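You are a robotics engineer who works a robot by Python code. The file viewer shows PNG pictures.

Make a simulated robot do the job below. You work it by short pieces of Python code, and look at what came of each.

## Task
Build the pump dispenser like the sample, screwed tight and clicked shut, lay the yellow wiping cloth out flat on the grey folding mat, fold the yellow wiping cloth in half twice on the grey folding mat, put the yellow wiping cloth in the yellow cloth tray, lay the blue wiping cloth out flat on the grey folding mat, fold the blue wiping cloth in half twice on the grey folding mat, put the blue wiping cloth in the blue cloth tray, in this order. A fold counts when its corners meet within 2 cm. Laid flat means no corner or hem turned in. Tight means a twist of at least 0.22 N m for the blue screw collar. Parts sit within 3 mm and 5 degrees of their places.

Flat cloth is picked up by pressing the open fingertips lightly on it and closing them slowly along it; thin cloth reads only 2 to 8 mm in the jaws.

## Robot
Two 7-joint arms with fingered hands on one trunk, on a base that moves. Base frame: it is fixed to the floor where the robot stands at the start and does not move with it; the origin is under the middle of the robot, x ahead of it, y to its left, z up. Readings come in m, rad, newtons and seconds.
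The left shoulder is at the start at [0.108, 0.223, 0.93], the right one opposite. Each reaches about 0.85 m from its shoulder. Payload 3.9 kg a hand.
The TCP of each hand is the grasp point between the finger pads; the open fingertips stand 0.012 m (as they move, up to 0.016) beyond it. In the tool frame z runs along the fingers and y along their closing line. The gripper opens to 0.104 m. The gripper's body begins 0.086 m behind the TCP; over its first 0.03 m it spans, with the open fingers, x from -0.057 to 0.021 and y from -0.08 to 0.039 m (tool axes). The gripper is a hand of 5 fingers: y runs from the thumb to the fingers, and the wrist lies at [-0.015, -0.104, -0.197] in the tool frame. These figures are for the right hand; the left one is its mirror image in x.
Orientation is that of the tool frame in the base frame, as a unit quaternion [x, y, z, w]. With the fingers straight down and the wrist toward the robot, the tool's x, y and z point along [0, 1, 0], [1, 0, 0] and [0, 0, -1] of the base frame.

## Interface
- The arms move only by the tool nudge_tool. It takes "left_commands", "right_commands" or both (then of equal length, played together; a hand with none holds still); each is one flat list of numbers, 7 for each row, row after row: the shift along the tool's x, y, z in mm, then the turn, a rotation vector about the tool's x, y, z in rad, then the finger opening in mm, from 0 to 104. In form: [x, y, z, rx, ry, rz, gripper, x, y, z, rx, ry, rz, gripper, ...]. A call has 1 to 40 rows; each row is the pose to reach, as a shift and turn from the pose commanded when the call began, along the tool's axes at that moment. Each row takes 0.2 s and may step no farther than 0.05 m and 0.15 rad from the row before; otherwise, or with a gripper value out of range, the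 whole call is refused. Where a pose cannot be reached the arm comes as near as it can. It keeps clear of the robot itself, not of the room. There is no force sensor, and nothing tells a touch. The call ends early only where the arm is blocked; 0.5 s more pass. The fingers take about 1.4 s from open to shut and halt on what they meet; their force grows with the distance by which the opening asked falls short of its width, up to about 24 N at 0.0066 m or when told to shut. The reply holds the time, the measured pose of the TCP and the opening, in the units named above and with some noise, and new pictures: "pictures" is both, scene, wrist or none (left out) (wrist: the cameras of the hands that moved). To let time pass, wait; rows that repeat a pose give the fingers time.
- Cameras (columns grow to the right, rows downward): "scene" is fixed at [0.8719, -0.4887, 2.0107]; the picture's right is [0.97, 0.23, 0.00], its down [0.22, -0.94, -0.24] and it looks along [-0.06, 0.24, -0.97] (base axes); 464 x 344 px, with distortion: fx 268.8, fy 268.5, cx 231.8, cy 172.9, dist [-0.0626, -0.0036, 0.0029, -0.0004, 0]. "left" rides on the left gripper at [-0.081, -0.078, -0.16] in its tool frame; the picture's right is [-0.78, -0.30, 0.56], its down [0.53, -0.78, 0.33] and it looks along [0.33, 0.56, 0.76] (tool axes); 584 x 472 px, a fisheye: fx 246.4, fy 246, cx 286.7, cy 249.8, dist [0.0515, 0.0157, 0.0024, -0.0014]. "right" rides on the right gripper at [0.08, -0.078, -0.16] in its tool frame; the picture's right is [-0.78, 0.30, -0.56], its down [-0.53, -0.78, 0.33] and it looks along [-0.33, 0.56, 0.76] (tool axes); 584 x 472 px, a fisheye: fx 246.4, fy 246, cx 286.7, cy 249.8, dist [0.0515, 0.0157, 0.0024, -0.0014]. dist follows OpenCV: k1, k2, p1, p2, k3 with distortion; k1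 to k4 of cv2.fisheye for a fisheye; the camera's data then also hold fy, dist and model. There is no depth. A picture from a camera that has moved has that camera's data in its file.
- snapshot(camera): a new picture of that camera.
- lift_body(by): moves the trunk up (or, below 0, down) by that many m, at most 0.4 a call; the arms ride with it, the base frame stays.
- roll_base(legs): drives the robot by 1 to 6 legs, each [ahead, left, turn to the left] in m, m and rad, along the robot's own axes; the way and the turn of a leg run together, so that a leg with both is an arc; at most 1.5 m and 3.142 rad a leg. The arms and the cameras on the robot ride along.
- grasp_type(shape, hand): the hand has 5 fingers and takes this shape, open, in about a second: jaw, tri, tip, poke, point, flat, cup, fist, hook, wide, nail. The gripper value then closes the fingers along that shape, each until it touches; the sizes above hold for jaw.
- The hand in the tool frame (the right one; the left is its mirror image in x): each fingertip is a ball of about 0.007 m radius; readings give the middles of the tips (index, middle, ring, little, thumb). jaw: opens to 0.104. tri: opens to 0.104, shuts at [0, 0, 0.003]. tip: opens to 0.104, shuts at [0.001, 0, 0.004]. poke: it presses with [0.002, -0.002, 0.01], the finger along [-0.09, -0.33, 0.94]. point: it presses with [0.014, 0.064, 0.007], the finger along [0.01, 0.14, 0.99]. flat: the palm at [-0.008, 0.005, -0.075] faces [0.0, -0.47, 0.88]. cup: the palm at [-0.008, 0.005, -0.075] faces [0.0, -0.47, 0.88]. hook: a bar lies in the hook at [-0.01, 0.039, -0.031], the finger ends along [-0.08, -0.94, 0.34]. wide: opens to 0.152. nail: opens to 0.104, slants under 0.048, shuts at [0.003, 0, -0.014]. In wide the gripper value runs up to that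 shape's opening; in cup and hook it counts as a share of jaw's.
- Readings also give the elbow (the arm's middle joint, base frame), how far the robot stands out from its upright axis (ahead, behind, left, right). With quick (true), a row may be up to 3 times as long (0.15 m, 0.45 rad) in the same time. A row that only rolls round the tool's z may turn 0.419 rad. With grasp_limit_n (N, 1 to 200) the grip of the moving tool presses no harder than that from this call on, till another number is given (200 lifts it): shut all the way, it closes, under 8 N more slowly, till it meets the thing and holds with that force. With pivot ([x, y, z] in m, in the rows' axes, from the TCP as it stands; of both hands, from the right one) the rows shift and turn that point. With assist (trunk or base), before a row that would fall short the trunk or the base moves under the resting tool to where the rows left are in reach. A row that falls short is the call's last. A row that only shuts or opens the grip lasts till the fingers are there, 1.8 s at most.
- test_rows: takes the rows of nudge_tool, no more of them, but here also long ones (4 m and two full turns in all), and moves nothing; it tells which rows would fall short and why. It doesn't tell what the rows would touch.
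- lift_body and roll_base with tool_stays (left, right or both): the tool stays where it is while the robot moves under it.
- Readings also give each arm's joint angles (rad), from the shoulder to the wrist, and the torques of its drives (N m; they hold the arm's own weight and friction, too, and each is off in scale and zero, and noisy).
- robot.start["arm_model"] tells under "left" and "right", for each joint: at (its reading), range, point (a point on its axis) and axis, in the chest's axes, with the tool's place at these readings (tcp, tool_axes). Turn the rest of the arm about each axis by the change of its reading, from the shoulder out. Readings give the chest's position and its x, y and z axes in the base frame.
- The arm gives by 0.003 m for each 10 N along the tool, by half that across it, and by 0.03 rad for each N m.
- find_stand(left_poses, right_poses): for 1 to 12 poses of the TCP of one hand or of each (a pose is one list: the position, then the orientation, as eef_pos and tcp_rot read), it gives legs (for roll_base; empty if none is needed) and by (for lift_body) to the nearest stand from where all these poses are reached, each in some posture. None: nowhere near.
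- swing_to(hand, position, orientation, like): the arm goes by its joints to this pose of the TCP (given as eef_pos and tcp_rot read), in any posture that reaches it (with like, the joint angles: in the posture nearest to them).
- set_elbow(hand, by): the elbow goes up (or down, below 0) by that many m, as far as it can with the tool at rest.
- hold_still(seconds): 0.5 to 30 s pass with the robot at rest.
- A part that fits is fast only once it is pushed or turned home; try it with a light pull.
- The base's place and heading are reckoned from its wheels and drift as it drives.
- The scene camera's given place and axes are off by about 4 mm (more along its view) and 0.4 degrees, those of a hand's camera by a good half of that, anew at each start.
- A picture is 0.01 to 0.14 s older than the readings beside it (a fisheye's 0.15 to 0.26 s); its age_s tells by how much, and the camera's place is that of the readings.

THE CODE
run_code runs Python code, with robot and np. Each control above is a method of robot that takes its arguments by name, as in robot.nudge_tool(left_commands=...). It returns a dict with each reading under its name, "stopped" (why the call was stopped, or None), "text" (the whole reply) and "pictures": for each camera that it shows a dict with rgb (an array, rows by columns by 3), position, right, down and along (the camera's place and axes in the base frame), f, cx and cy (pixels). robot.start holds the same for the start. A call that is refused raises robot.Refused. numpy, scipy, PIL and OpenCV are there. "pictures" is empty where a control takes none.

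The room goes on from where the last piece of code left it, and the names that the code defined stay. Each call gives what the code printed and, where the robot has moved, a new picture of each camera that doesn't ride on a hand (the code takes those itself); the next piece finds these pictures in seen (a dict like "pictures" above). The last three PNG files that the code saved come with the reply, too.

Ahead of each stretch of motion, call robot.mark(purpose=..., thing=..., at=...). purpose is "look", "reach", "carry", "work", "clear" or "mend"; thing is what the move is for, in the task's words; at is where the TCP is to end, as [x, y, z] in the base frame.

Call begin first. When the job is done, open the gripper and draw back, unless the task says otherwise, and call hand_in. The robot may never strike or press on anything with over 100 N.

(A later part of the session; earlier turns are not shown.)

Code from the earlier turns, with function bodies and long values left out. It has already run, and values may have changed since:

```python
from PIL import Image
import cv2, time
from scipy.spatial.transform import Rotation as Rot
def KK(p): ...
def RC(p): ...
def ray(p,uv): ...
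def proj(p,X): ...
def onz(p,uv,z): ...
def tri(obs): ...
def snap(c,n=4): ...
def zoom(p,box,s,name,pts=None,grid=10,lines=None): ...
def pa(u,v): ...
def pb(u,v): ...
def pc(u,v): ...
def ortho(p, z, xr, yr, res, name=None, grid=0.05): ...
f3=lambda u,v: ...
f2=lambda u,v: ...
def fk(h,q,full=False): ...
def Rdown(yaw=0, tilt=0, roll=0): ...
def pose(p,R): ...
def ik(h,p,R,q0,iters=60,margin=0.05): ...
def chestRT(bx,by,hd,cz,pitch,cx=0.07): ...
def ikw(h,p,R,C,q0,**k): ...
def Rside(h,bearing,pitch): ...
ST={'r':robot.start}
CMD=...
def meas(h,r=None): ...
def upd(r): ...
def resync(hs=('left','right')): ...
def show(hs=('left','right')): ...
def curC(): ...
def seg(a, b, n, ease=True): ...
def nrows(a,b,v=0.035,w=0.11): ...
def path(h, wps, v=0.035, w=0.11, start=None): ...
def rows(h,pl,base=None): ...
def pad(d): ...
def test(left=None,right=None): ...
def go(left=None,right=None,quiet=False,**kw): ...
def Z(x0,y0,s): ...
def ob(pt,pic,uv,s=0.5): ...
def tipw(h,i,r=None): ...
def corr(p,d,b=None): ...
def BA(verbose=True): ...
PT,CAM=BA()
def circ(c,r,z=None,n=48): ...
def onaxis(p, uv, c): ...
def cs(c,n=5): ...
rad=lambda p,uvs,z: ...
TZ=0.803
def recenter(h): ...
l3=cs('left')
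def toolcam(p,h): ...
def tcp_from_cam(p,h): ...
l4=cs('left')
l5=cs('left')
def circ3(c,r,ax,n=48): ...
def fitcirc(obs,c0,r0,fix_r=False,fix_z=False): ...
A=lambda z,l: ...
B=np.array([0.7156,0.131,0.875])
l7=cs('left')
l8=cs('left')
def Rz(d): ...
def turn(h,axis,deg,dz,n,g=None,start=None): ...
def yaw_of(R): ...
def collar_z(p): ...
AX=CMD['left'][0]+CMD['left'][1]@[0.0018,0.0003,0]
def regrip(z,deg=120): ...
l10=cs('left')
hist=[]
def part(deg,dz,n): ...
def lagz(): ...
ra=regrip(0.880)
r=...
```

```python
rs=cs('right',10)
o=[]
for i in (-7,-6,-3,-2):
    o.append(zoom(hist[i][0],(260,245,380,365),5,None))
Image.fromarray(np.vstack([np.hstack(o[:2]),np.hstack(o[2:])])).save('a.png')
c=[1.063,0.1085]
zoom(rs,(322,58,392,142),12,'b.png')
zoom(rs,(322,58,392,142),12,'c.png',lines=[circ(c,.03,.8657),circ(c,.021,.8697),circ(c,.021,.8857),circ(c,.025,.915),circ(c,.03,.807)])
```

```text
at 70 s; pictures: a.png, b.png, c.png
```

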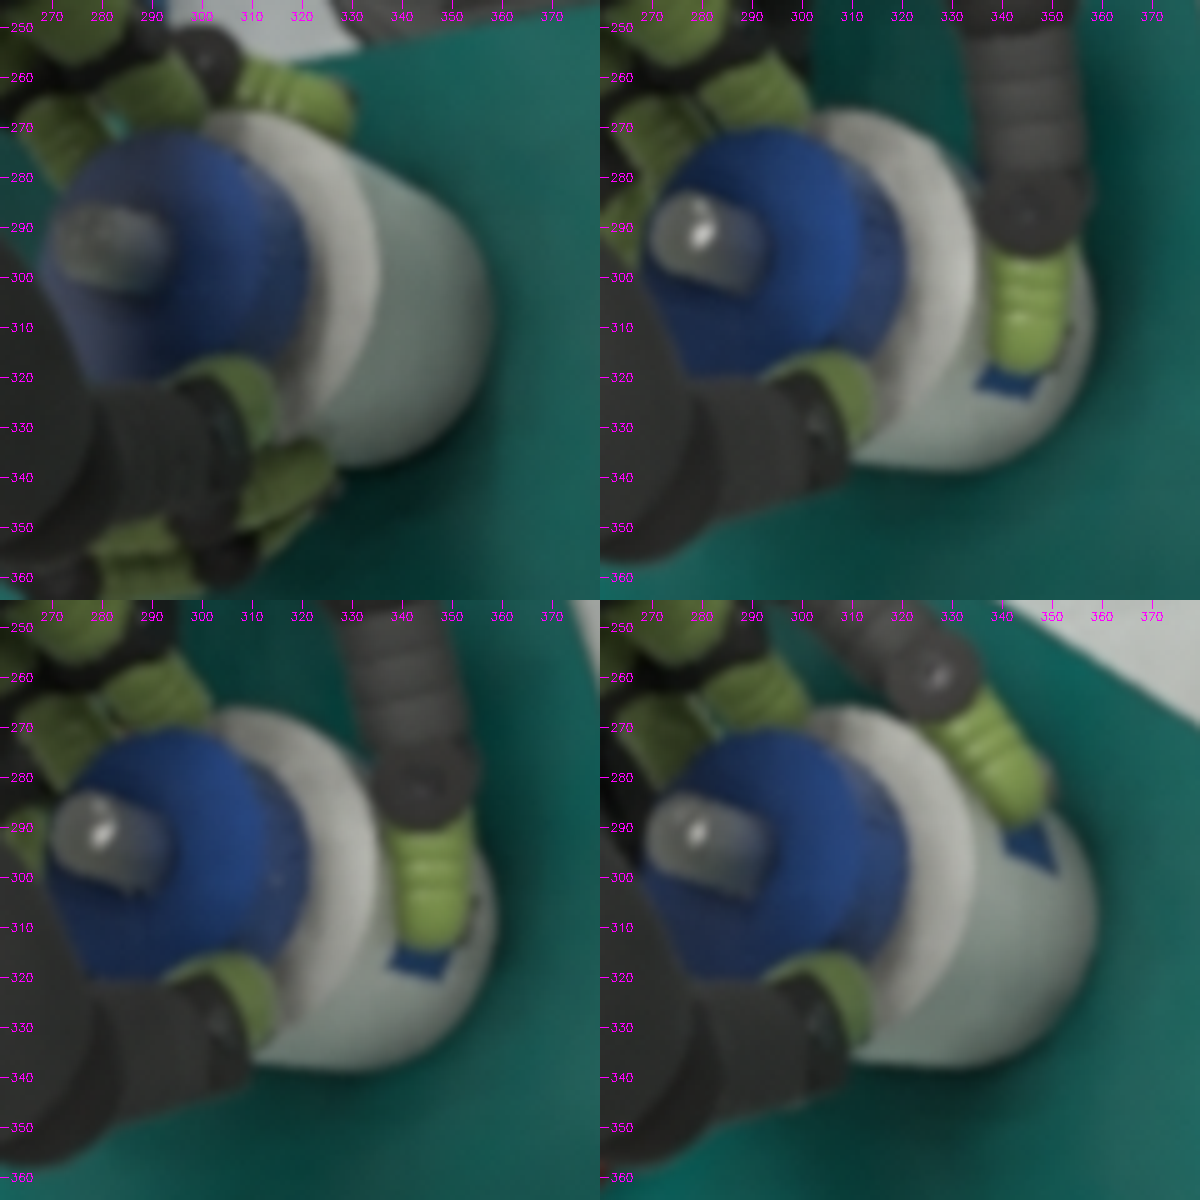

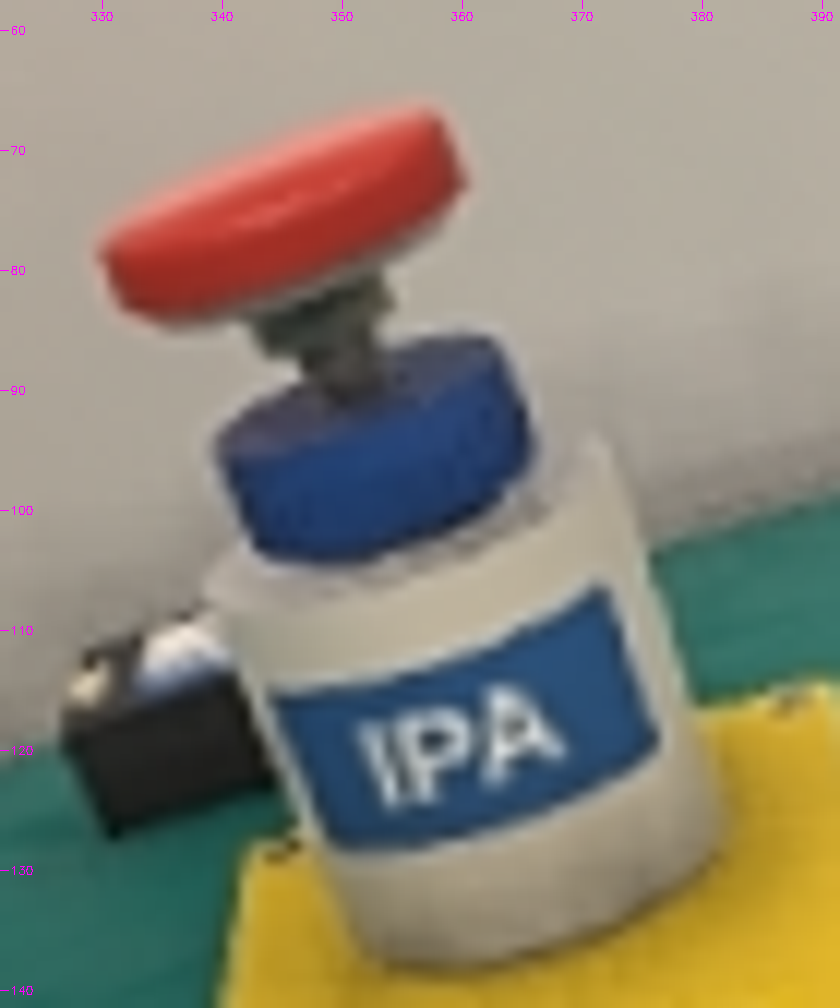

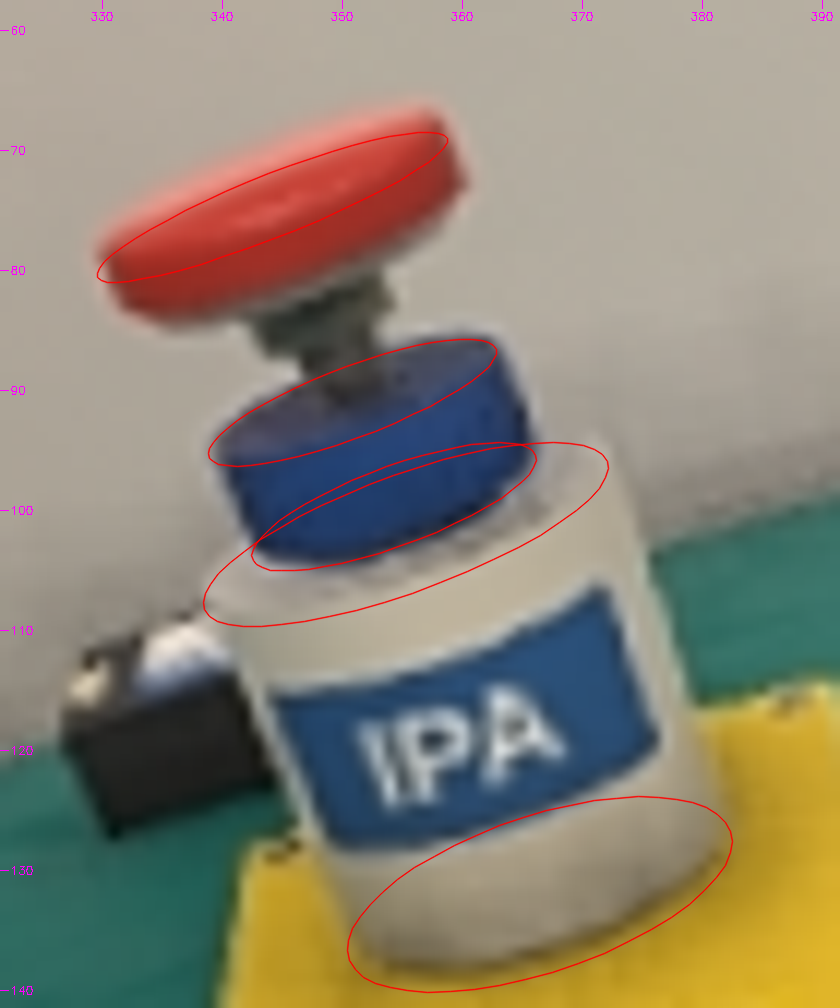

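```python
D0=np.array([1.225,-0.655,0.812]);o=[]
allp={'S0':CAM['S0'],'L0':CAM['L0'],'R0':CAM['R0'],'L2':CAM['L2'],'l3':l3,'l4':l4,'l5':l5,'l7':l7,'l8':l8,'h':hist[-3][0],'rs':rs,'R1':CAM['R1']}
for k,p in allp.items():
    u,v=proj(p,D0)[0];print(k,int(u-15),int(v-15))
    im=zoom(p,(u-15,v-15,u+15,v+15),10,None);cv2.putText(im,k,(120,290),0,.6,(255,255,0),1);o.append(im[:300,:300])
Image.fromarray(np.vstack([np.hstack(o[i:i+4]) for i in (0,4,8)])).save('a.png')
```

```text
S0 292 283
L0 431 -1
R0 369 162
L2 304 21
l3 290 3
l4 291 3
l5 215 80
l7 292 -24
l8 295 6
h 156 112
rs 665 44
R1 387 236
Traceback (most recent call last):
  File "code37", line 7, in <module>
    Image.fromarray(np.vstack([np.hstack(o[i:i+4]) for i in (0,4,8)])).save('a.png')
                               ~~~~~~~~~^^^^^^^^^^
ValueError: all the input array dimensions except for the concatenation axis must match exactly, but along dimension 0, the array at index 0 has size 300 and the array at index 1 has size 290
at 70 s; pictures: none, as the robot has not moved
```

```python
o=[]
for k,p in allp.items():
    u,v=proj(p,D0)[0].round().astype(int)
    im=zoom(p,(u-15,v-15,u+15,v+15),10,None);cv2.putText(im,k,(120,290),0,.6,(255,255,0),1);o.append(im)
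Image.fromarray(np.vstack([np.hstack(o[i:i+4]) for i in (0,4,8)])).save('a.png')
```

```text
at 70 s; pictures: a.png
```

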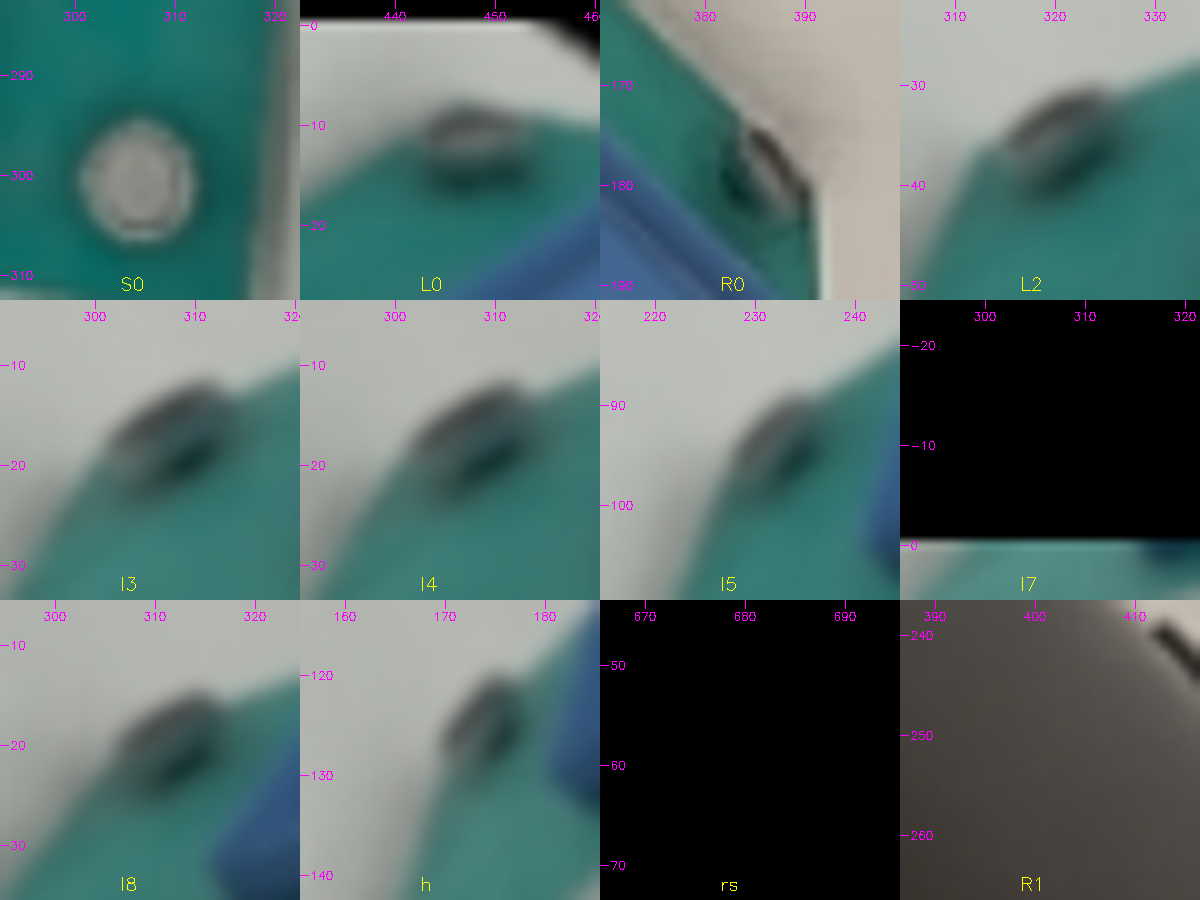

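```python
ra=regrip(0.8795)
for k in range(4):
    r=part(-30,-0.0002,3)
    if lagz()>0.004 or abs(r['left_joint torques'][6]-0.08)>0.14: break
zoom(ra,(215,215,335,345),8,'a.png',lines=[circ(B,.03,.8617)])
zoom(hist[-1][1],(215,215,335,345),8,'b.png',lines=[circ(B,.03,.8617)])
zoom(hist[-1][0],(240,240,380,360),7,'c.png')
```

```text
regrip w 0.0353 [-0.0081, 0.0237, 0.0039] [0.0003, -0.0252, 0.0032]
left [0.7148 0.1291 0.8778] err mm [ 1.  -1.2 -1.7] rot [ 0.001  0.003 -0.001] w 0.0353 q [ 1.46  0.66 -1.55  1.96  0.99 -1.03  0.73] tau [14.23, 1.35, 7.57, 1.81, -0.54, 0.64, 0.14] elb [0.5139, 0.4808, 1.0873]
t 73.5 base [0.2484, 0.051, 0.081] chest [0.2416, 0.05, 1.1401]
collar [0.8633 0.8597 0.0036]
yaw -65.0 lag [-0.0048  0.003   0.0032] tauL [1.89, 0.1, 0.73, 0.15] tauR [5.37, -0.17, -0.85, 0.0] rotR [-0.0012  0.0026 -0.0067]
   tips [[-0.0081, 0.0237, 0.0039], [0.0072, 0.0245, 0.0043], [0.0003, -0.0252, 0.0032]] [0.0057, 0.03, 0.0049] [0.0004, -0.0331, 0.0032]
   collar [0.8637 0.86   0.0037]
yaw -95.0 lag [-0.004   0.0002 -0.0028] tauL [2.0, 0.86, 0.13, 0.13] tauR [4.97, -0.34, -0.65, 0.03] rotR [-0.0012  0.0011 -0.0043]
   tips [[-0.0081, 0.0237, 0.0039], [0.0072, 0.0245, 0.0043], [0.0003, -0.0252, 0.0032]] [0.0057, 0.03, 0.0049] [-0.0002, -0.033, 0.003]
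   collar [0.8645 0.8601 0.0044]
yaw -125.0 lag [-0.0064  0.0062 -0.0048] tauL [1.55, 0.64, -0.55, 0.14] tauR [4.94, -0.43, -0.67, 0.05] rotR [-0.0012  0.0011 -0.0043]
   tips [[-0.0081, 0.0237, 0.0039], [0.0084, 0.0247, 0.0037], [0.0008, -0.0248, 0.0026]] [0.0057, 0.03, 0.0049] [-0.0003, -0.0323, 0.0037]
   collar [0.8633 0.8606 0.0027]
yaw -155.0 lag [-0.0044  0.0005 -0.0016] tauL [1.8, 0.43, -0.99, 0.19] tauR [5.26, -0.4, -0.62, 0.08] rotR [-0.0012  0.0011 -0.0043]
   tips [[-0.0086, 0.0228, 0.0044], [0.0084, 0.0247, 0.0037], [0.0008, -0.0248, 0.0026]] [0.0057, 0.03, 0.0049] [-0.0003, -0.0323, 0.0037]
   collar [0.8638 0.8636 0.0002]
at 78 s; pictures: scene, a.png, b.png, c.png
```

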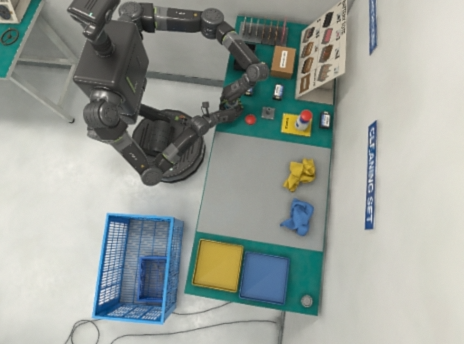

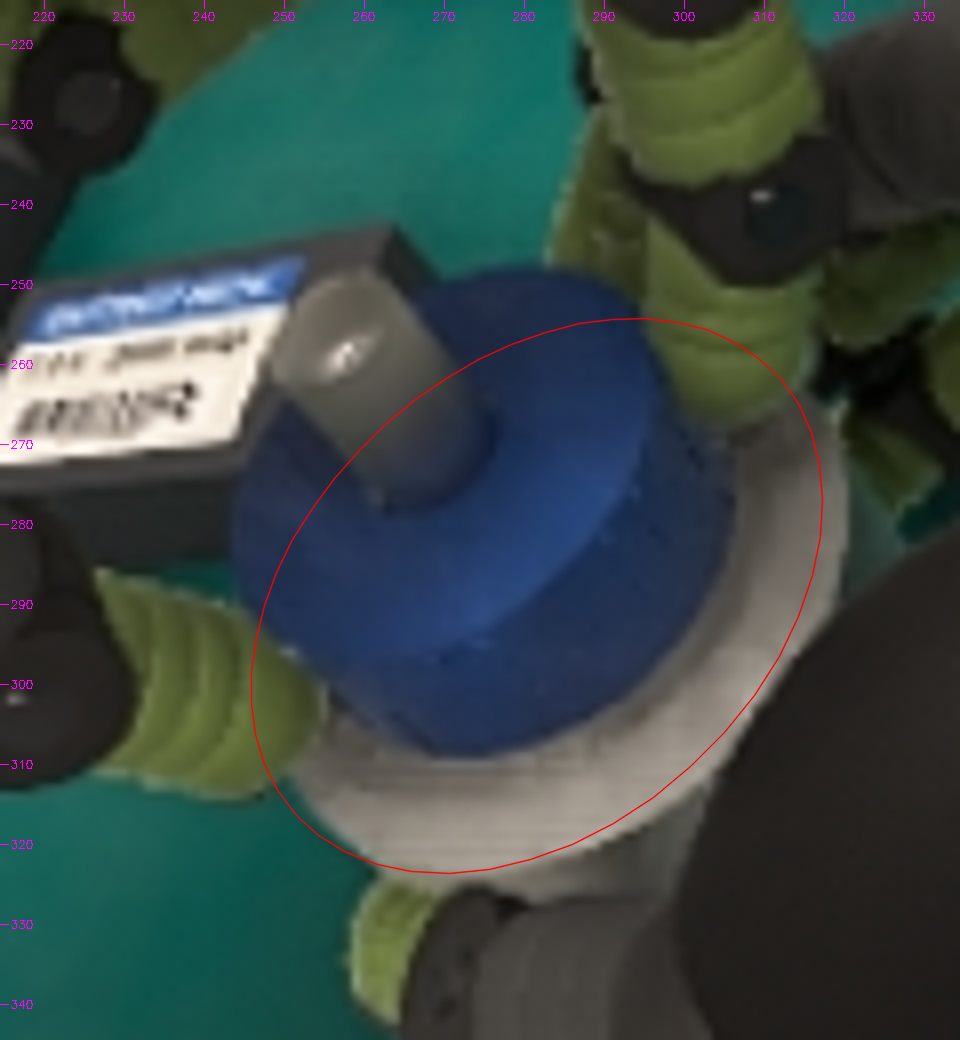

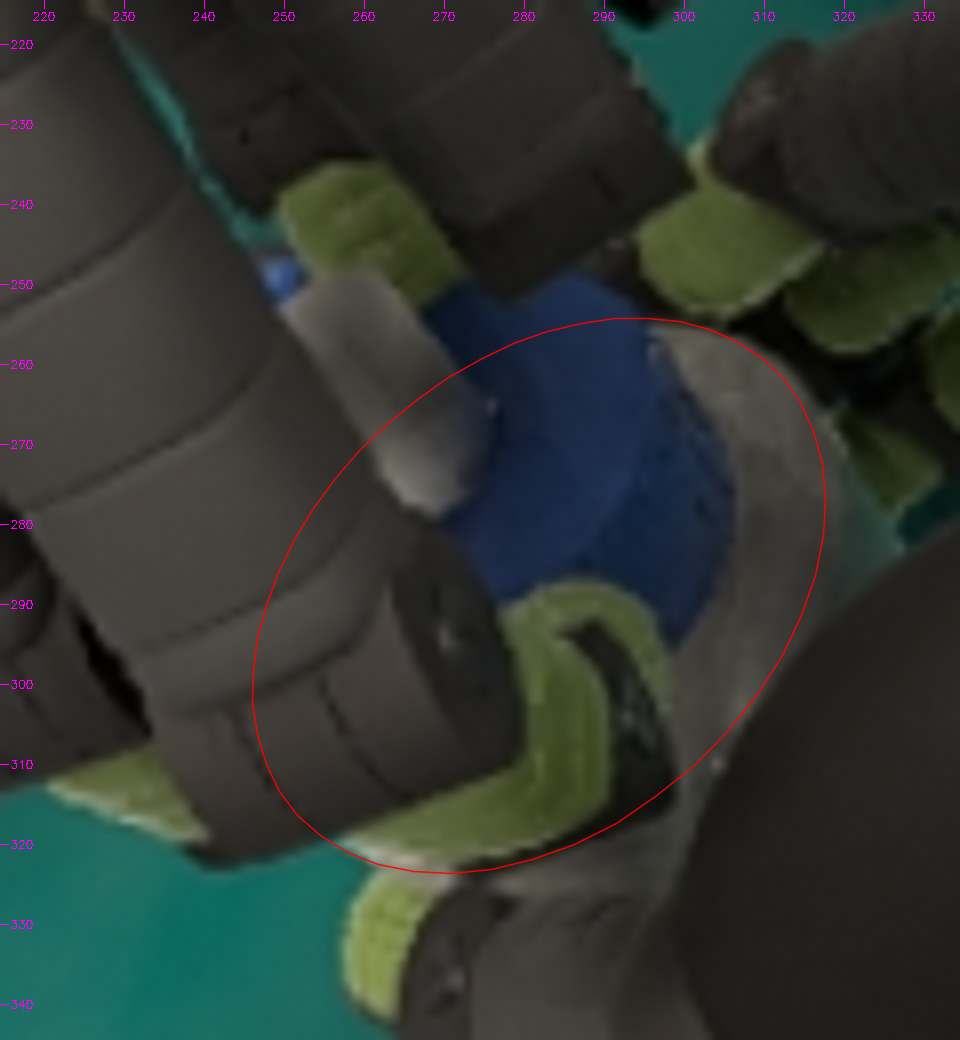

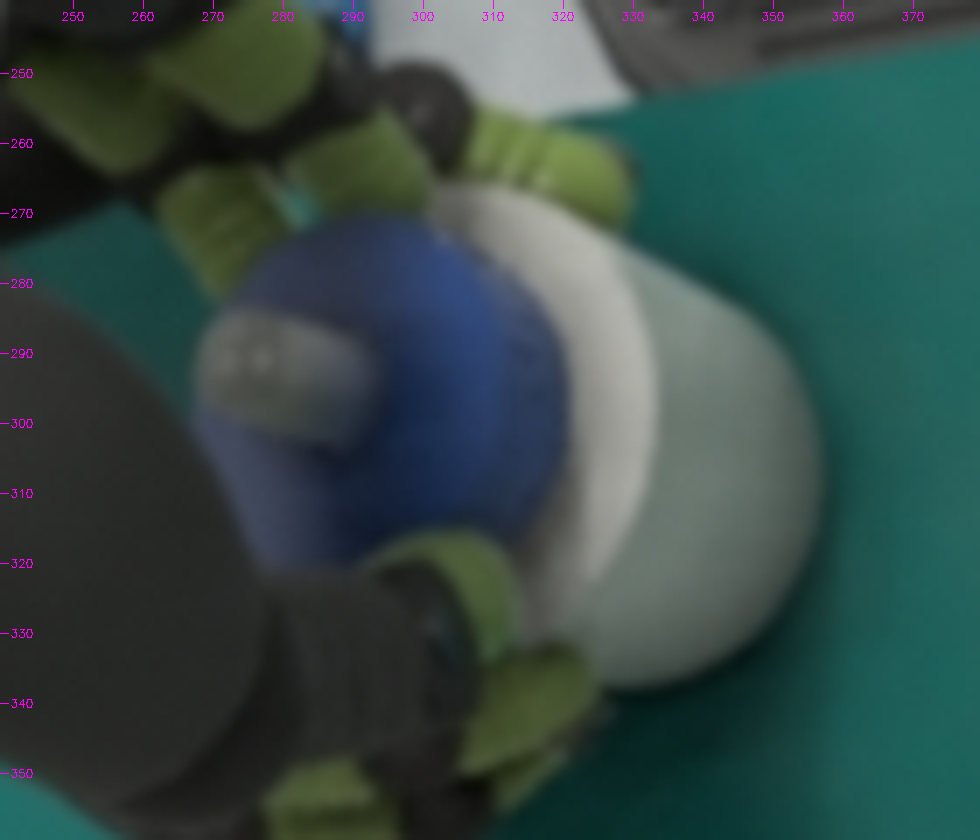

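```python
d=np.array([0.0013,-0.0008,0])
pl=path('left',[(None,None,50,1)]);s=pl[-1];AX=AX+d;s=(s[0]+d,s[1],s[2])
back=turn('left',AX,120,0.879-s[0][2],7,start=s)
r=go(pl+back+[(back[-1][0],back[-1][1],0)]);print(r['left_fingertips'])
rb=cs('right',6);print(collar_z(rb))
r=part(-30,-0.0002,3)
zoom(ra,(235,235,325,330),10,'a.png');zoom(rb,(235,235,325,330),10,'b.png');zoom(hist[-1][1],(235,235,325,330),10,'c.png')
```

```text
left [0.7173 0.1295 0.8778] err mm [ 2.2  0.  -1.2] rot [ 0.    -0.004  0.005] w 0.0355 q [ 1.49  0.66 -1.59  1.96  0.99 -1.01  0.76] tau [14.08, 0.97, 7.79, 1.67, -0.65, 0.93, 0.12] elb [0.5164, 0.4806, 1.098]
t 81.6 base [0.2484, 0.051, 0.081] chest [0.2432, 0.0488, 1.1386]
[[-0.0092, 0.0241, 0.0034], [0.0089, 0.0237, 0.0045], [0.0247, -0.0065, -0.0579], [0.0363, -0.008, -0.0638], [0.0004, -0.0256, 0.0027]]
[0.863  0.8607 0.0023]
yaw -65.0 lag [-0.005  -0.0052  0.0075] tauL [2.79, 0.62, 0.68, 0.02] tauR [4.8, -0.3, -0.69, 0.03] rotR [-0.0012 -0.0022 -0.0098]
   tips [[-0.0076, 0.0256, 0.0041], [0.0089, 0.0235, 0.0035], [-0.0028, -0.0258, 0.003]] [0.0057, 0.0286, 0.004] [-0.0003, -0.0337, 0.0034]
   collar [0.8609 0.858  0.0029]
at 83 s; pictures: scene, a.png, b.png, c.png
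```

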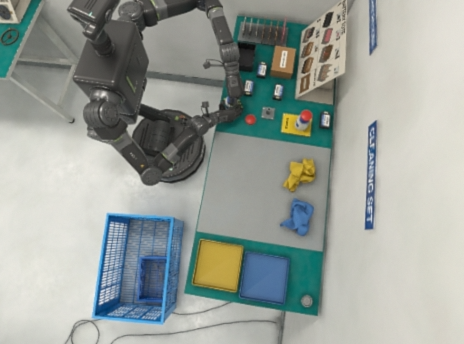

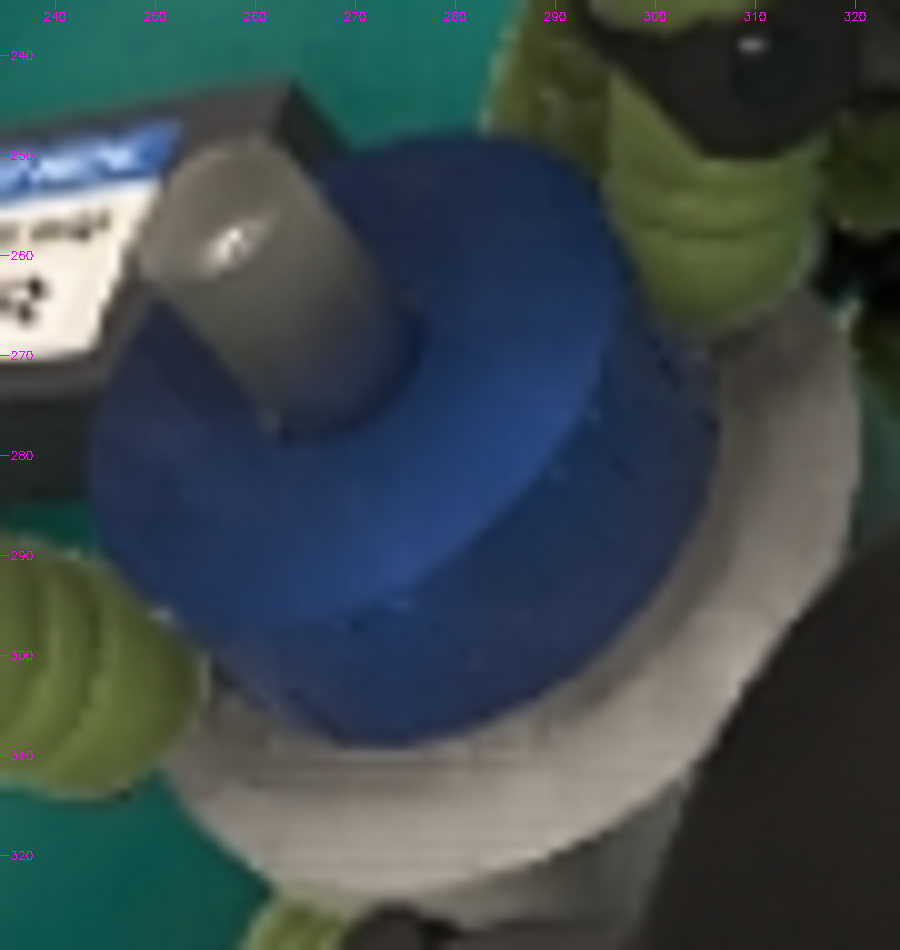

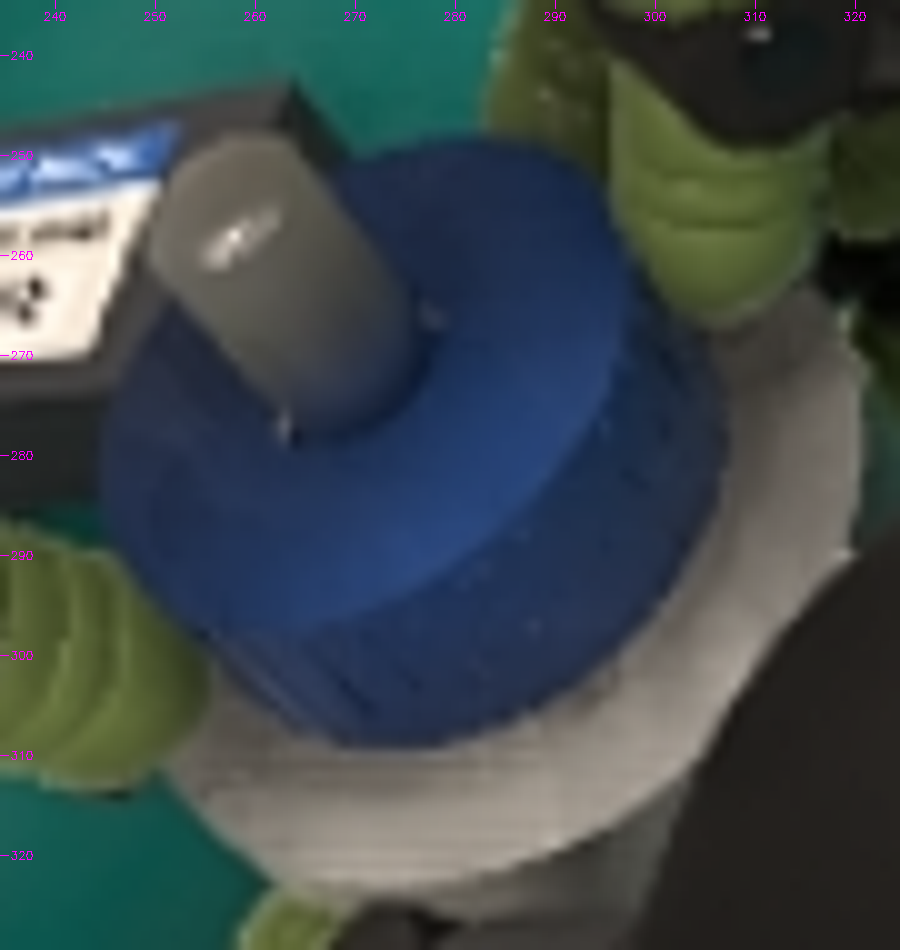

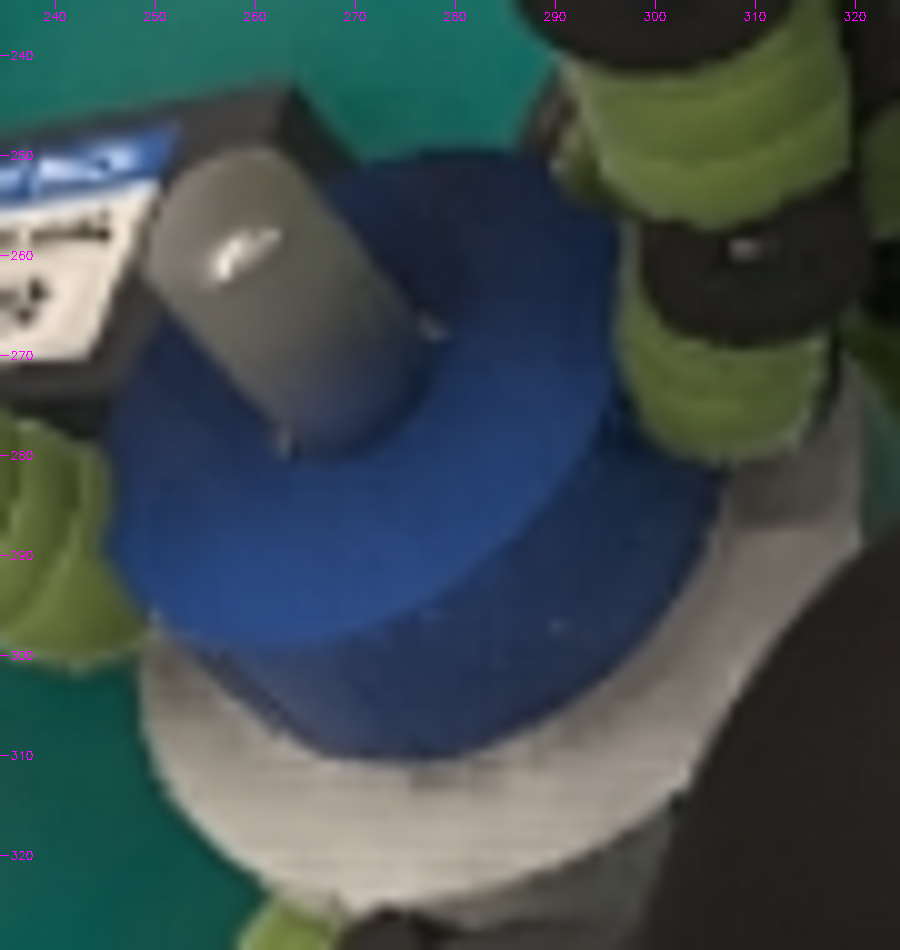

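```python
r=part(-14,0,3);show()
zoom(hist[-1][1],(235,235,325,330),10,'a.png');zoom(hist[-1][0],(260,245,380,365),7,'b.png');zoom(hist[-2][0],(260,245,380,365),7,'c.png')
```

```text
yaw -79.0 lag [-0.0038 -0.0024  0.0143] tauL [3.09, 1.1, -0.27, -0.06] tauR [4.45, -0.45, -0.6, 0.14] rotR [-0.0012 -0.003  -0.0137]
   tips [[-0.0076, 0.0256, 0.0041], [0.0095, 0.0224, 0.0021], [-0.0024, -0.025, 0.0029]] [0.0057, 0.0286, 0.004] [-0.0003, -0.0337, 0.0034]
   collar [0.8615 0.8581 0.0034]
left [0.7161 0.1317 0.8778] err mm [ 1.5  0.9 -1. ] rot [-0.004 -0.002  0.014] w 0.0342 q [ 1.47  0.64 -1.52  1.69  1.72 -0.94 -0.5 ] tau [14.67, 0.02, 6.88, 3.09, 1.1, -0.27, -0.06] elb [0.5206, 0.4737, 1.0894]
right [0.7153 0.1375 0.8475] err mm [-0.4  1.1  2. ] rot [-0.001 -0.003 -0.014] w 0.0438 q [ 0.46  0.46 -0.84  1.91 -2.76  0.59 -1.61] tau [10.56, 2.33, 6.61, 4.45, -0.45, -0.6, 0.14] elb [0.4354, -0.2922, 0.8647]
t 83.8 base [0.2484, 0.051, 0.081] chest [0.2437, 0.049, 1.1386]
at 84 s; pictures: scene, a.png, b.png, c.png
```

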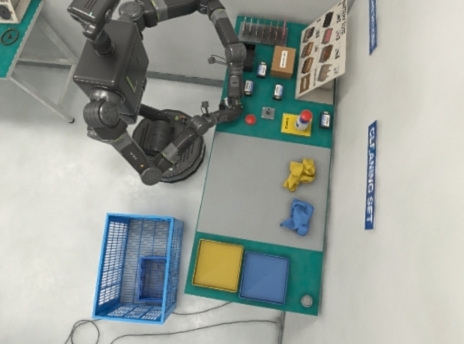

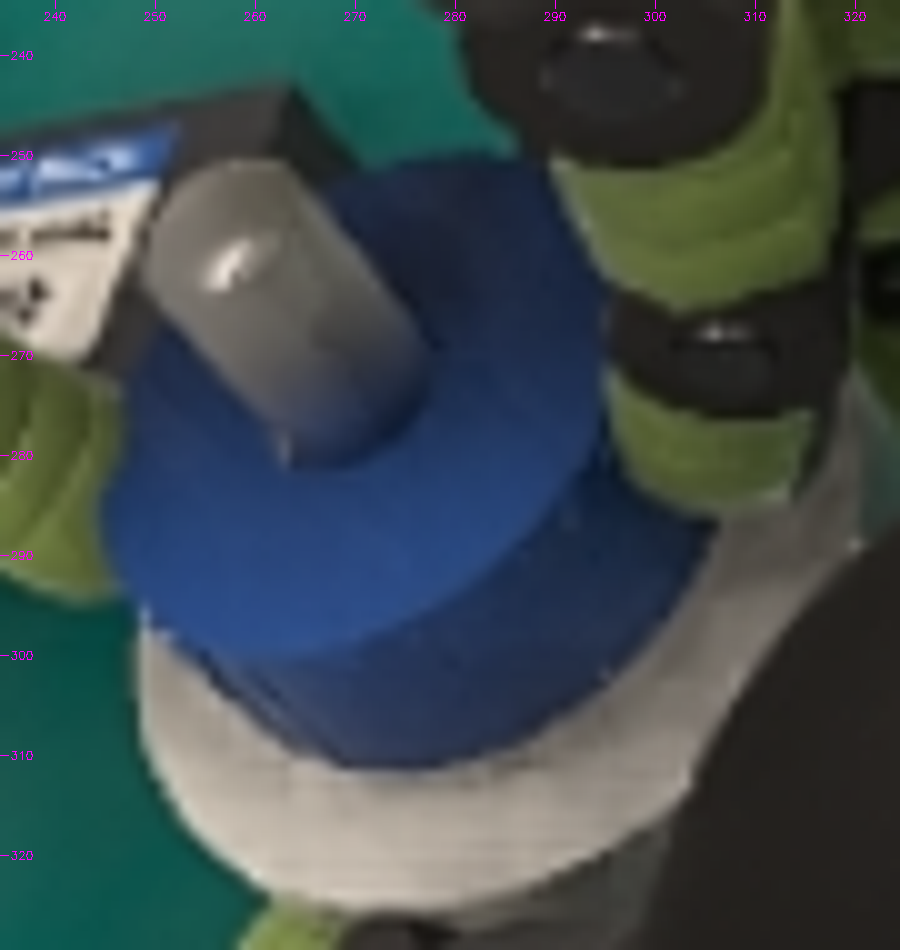

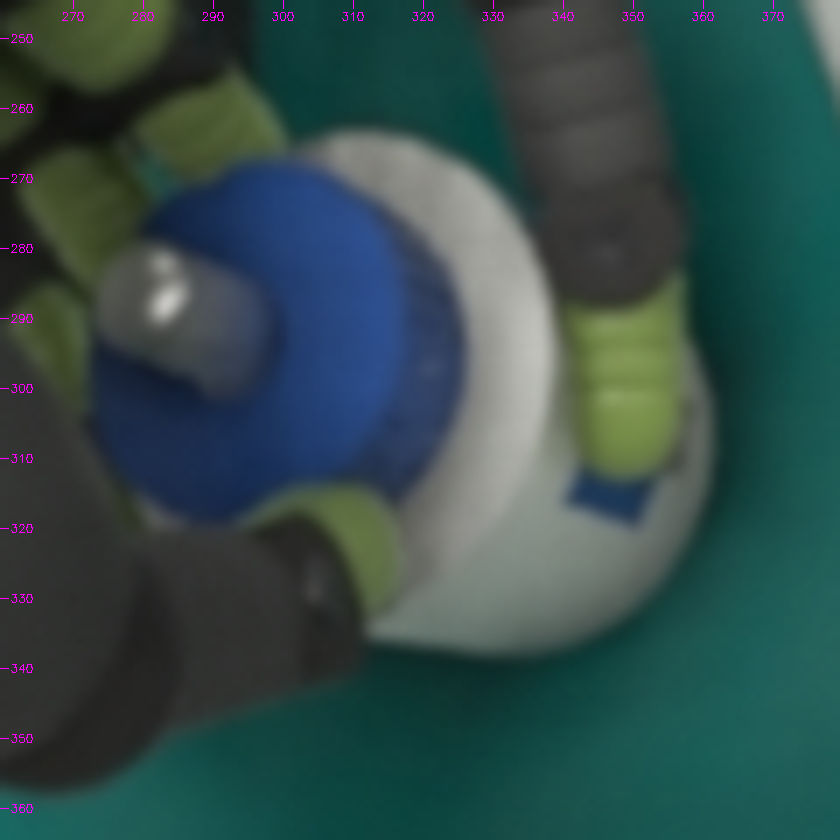

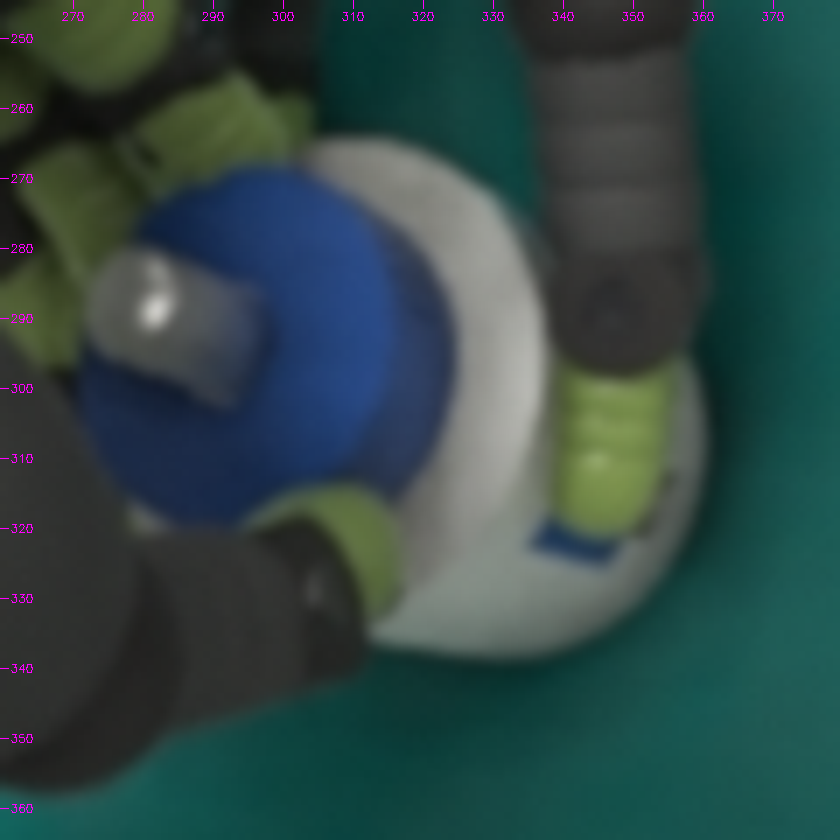

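```python
def Jw(h,pt):
    C=curC();P_,R_,pts,ax=fk(h,ST['r'][h+'_joint angles'],True);pts=pts@C[0].T+C[1];ax=ax@C[0].T
    return np.c_[np.cross(ax,pt-pts),ax]
pt=np.array([0.7165,0.131,0.873]);r=ST['r']
dl=np.array(r['left_joint torques'])-[14.6,0.8,7.2,1.55,0.12,0.75,0.09]
dr=np.array(r['right_joint torques'])-[10.4,1.7,5.1,5.4,-0.18,-1.0,0.03]
sg=np.array([.6,.6,.4,.3,.12,.1,.04])
for name,Am,b in (('left',Jw('left',pt)/sg[:,None],dl/sg),('both',np.r_[Jw('left',pt)/sg[:,None],-Jw('right',pt)/sg[:,None]],np.r_[dl/sg,dr/sg])):
    Am=np.r_[Am,np.diag([.1,.1,.1,10,10,.5])];b=np.r_[b,np.zeros(6)]
    w=np.linalg.lstsq(Am,b,rcond=None)[0];print(name,w,np.sqrt(np.diag(np.linalg.inv(Am.T@Am))))
print(Jw('left',pt))
```

```text
left [-5.5043  2.0299  2.9385 -0.0148  0.0566 -0.459 ] [0.6024 0.7182 0.9183 0.0948 0.096  0.0772]
both [-5.2583  1.1976  1.1353 -0.0676 -0.0569 -0.3721] [0.3762 0.5213 0.3703 0.0744 0.0492 0.0582]
[[ 0.2622  0.0206  0.4402  0.0768 -0.997   0.0008]
 [ 0.1381  0.4901 -0.0302  0.1669  0.0136  0.9859]
 [ 0.192  -0.134   0.4039 -0.7419 -0.6568  0.1347]
 [-0.3296 -0.2241  0.0565 -0.1363 -0.0489 -0.9895]
 [-0.1635 -0.115   0.053  -0.5668  0.8229  0.0374]
 [ 0.1428 -0.1568  0.0881 -0.7829 -0.5523  0.2865]
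 [-0.0363 -0.0191  0.0084 -0.1279  0.5934  0.7947]]
at 84 s; pictures: none, as the robot has not moved
```

```python
D,e=tri([(CAM['S0'],np.array([306.3,300.6])),(CAM['L2'],np.array([320.3,33.6])),(CAM['R0'],np.array([387.0,177.3])),(CAM['L0'],np.array([447.8,10.5]))]);print(D,e)
s0=CAM['S0'];Sn=cs('scene',6)
print('wall foot',onz(s0,f3(835,1020),0),onz(s0,f3(843,945),0),'table corner',onz(s0,f3(953,945),TZ),onz(s0,f3(555,880),TZ))
a=zoom(s0,(30,40,200,200),5,None,lines=[circ([0,0],r,z) for r,z in ((0.27,0.15),(0.27,0.3))],grid=20)
b=zoom(Sn,(60,40,230,200),5,None,lines=[circ([0.2484,0.051],r,z) for r,z in ((0.27,0.15),(0.27,0.3))],grid=20)
Image.fromarray(np.hstack([a,b])).save('a.png')
zoom(CAM['R1'],(0,290,200,472),5,'b.png',lines=[circ([0.2484,0.051],r,z) for r,z in ((0.27,0.15),(0.27,0.3))],grid=20)
zoom(l10,(0,0,584,472),2,'c.png',grid=50)
```

```text
[ 1.2197 -0.6615  0.8204] [array([ 0.4, -0.4]), array([-0.1, -0.4]), array([0.1, 0.5]), array([-0. ,  0.1])]
wall foot [ 1.3129 -1.0726  0.    ] [ 1.299  -0.9112  0.    ] table corner [ 1.2776 -0.7102  0.803 ] [ 0.7182 -0.7505  0.803 ]
at 84 s; pictures: a.png, b.png, c.png
```

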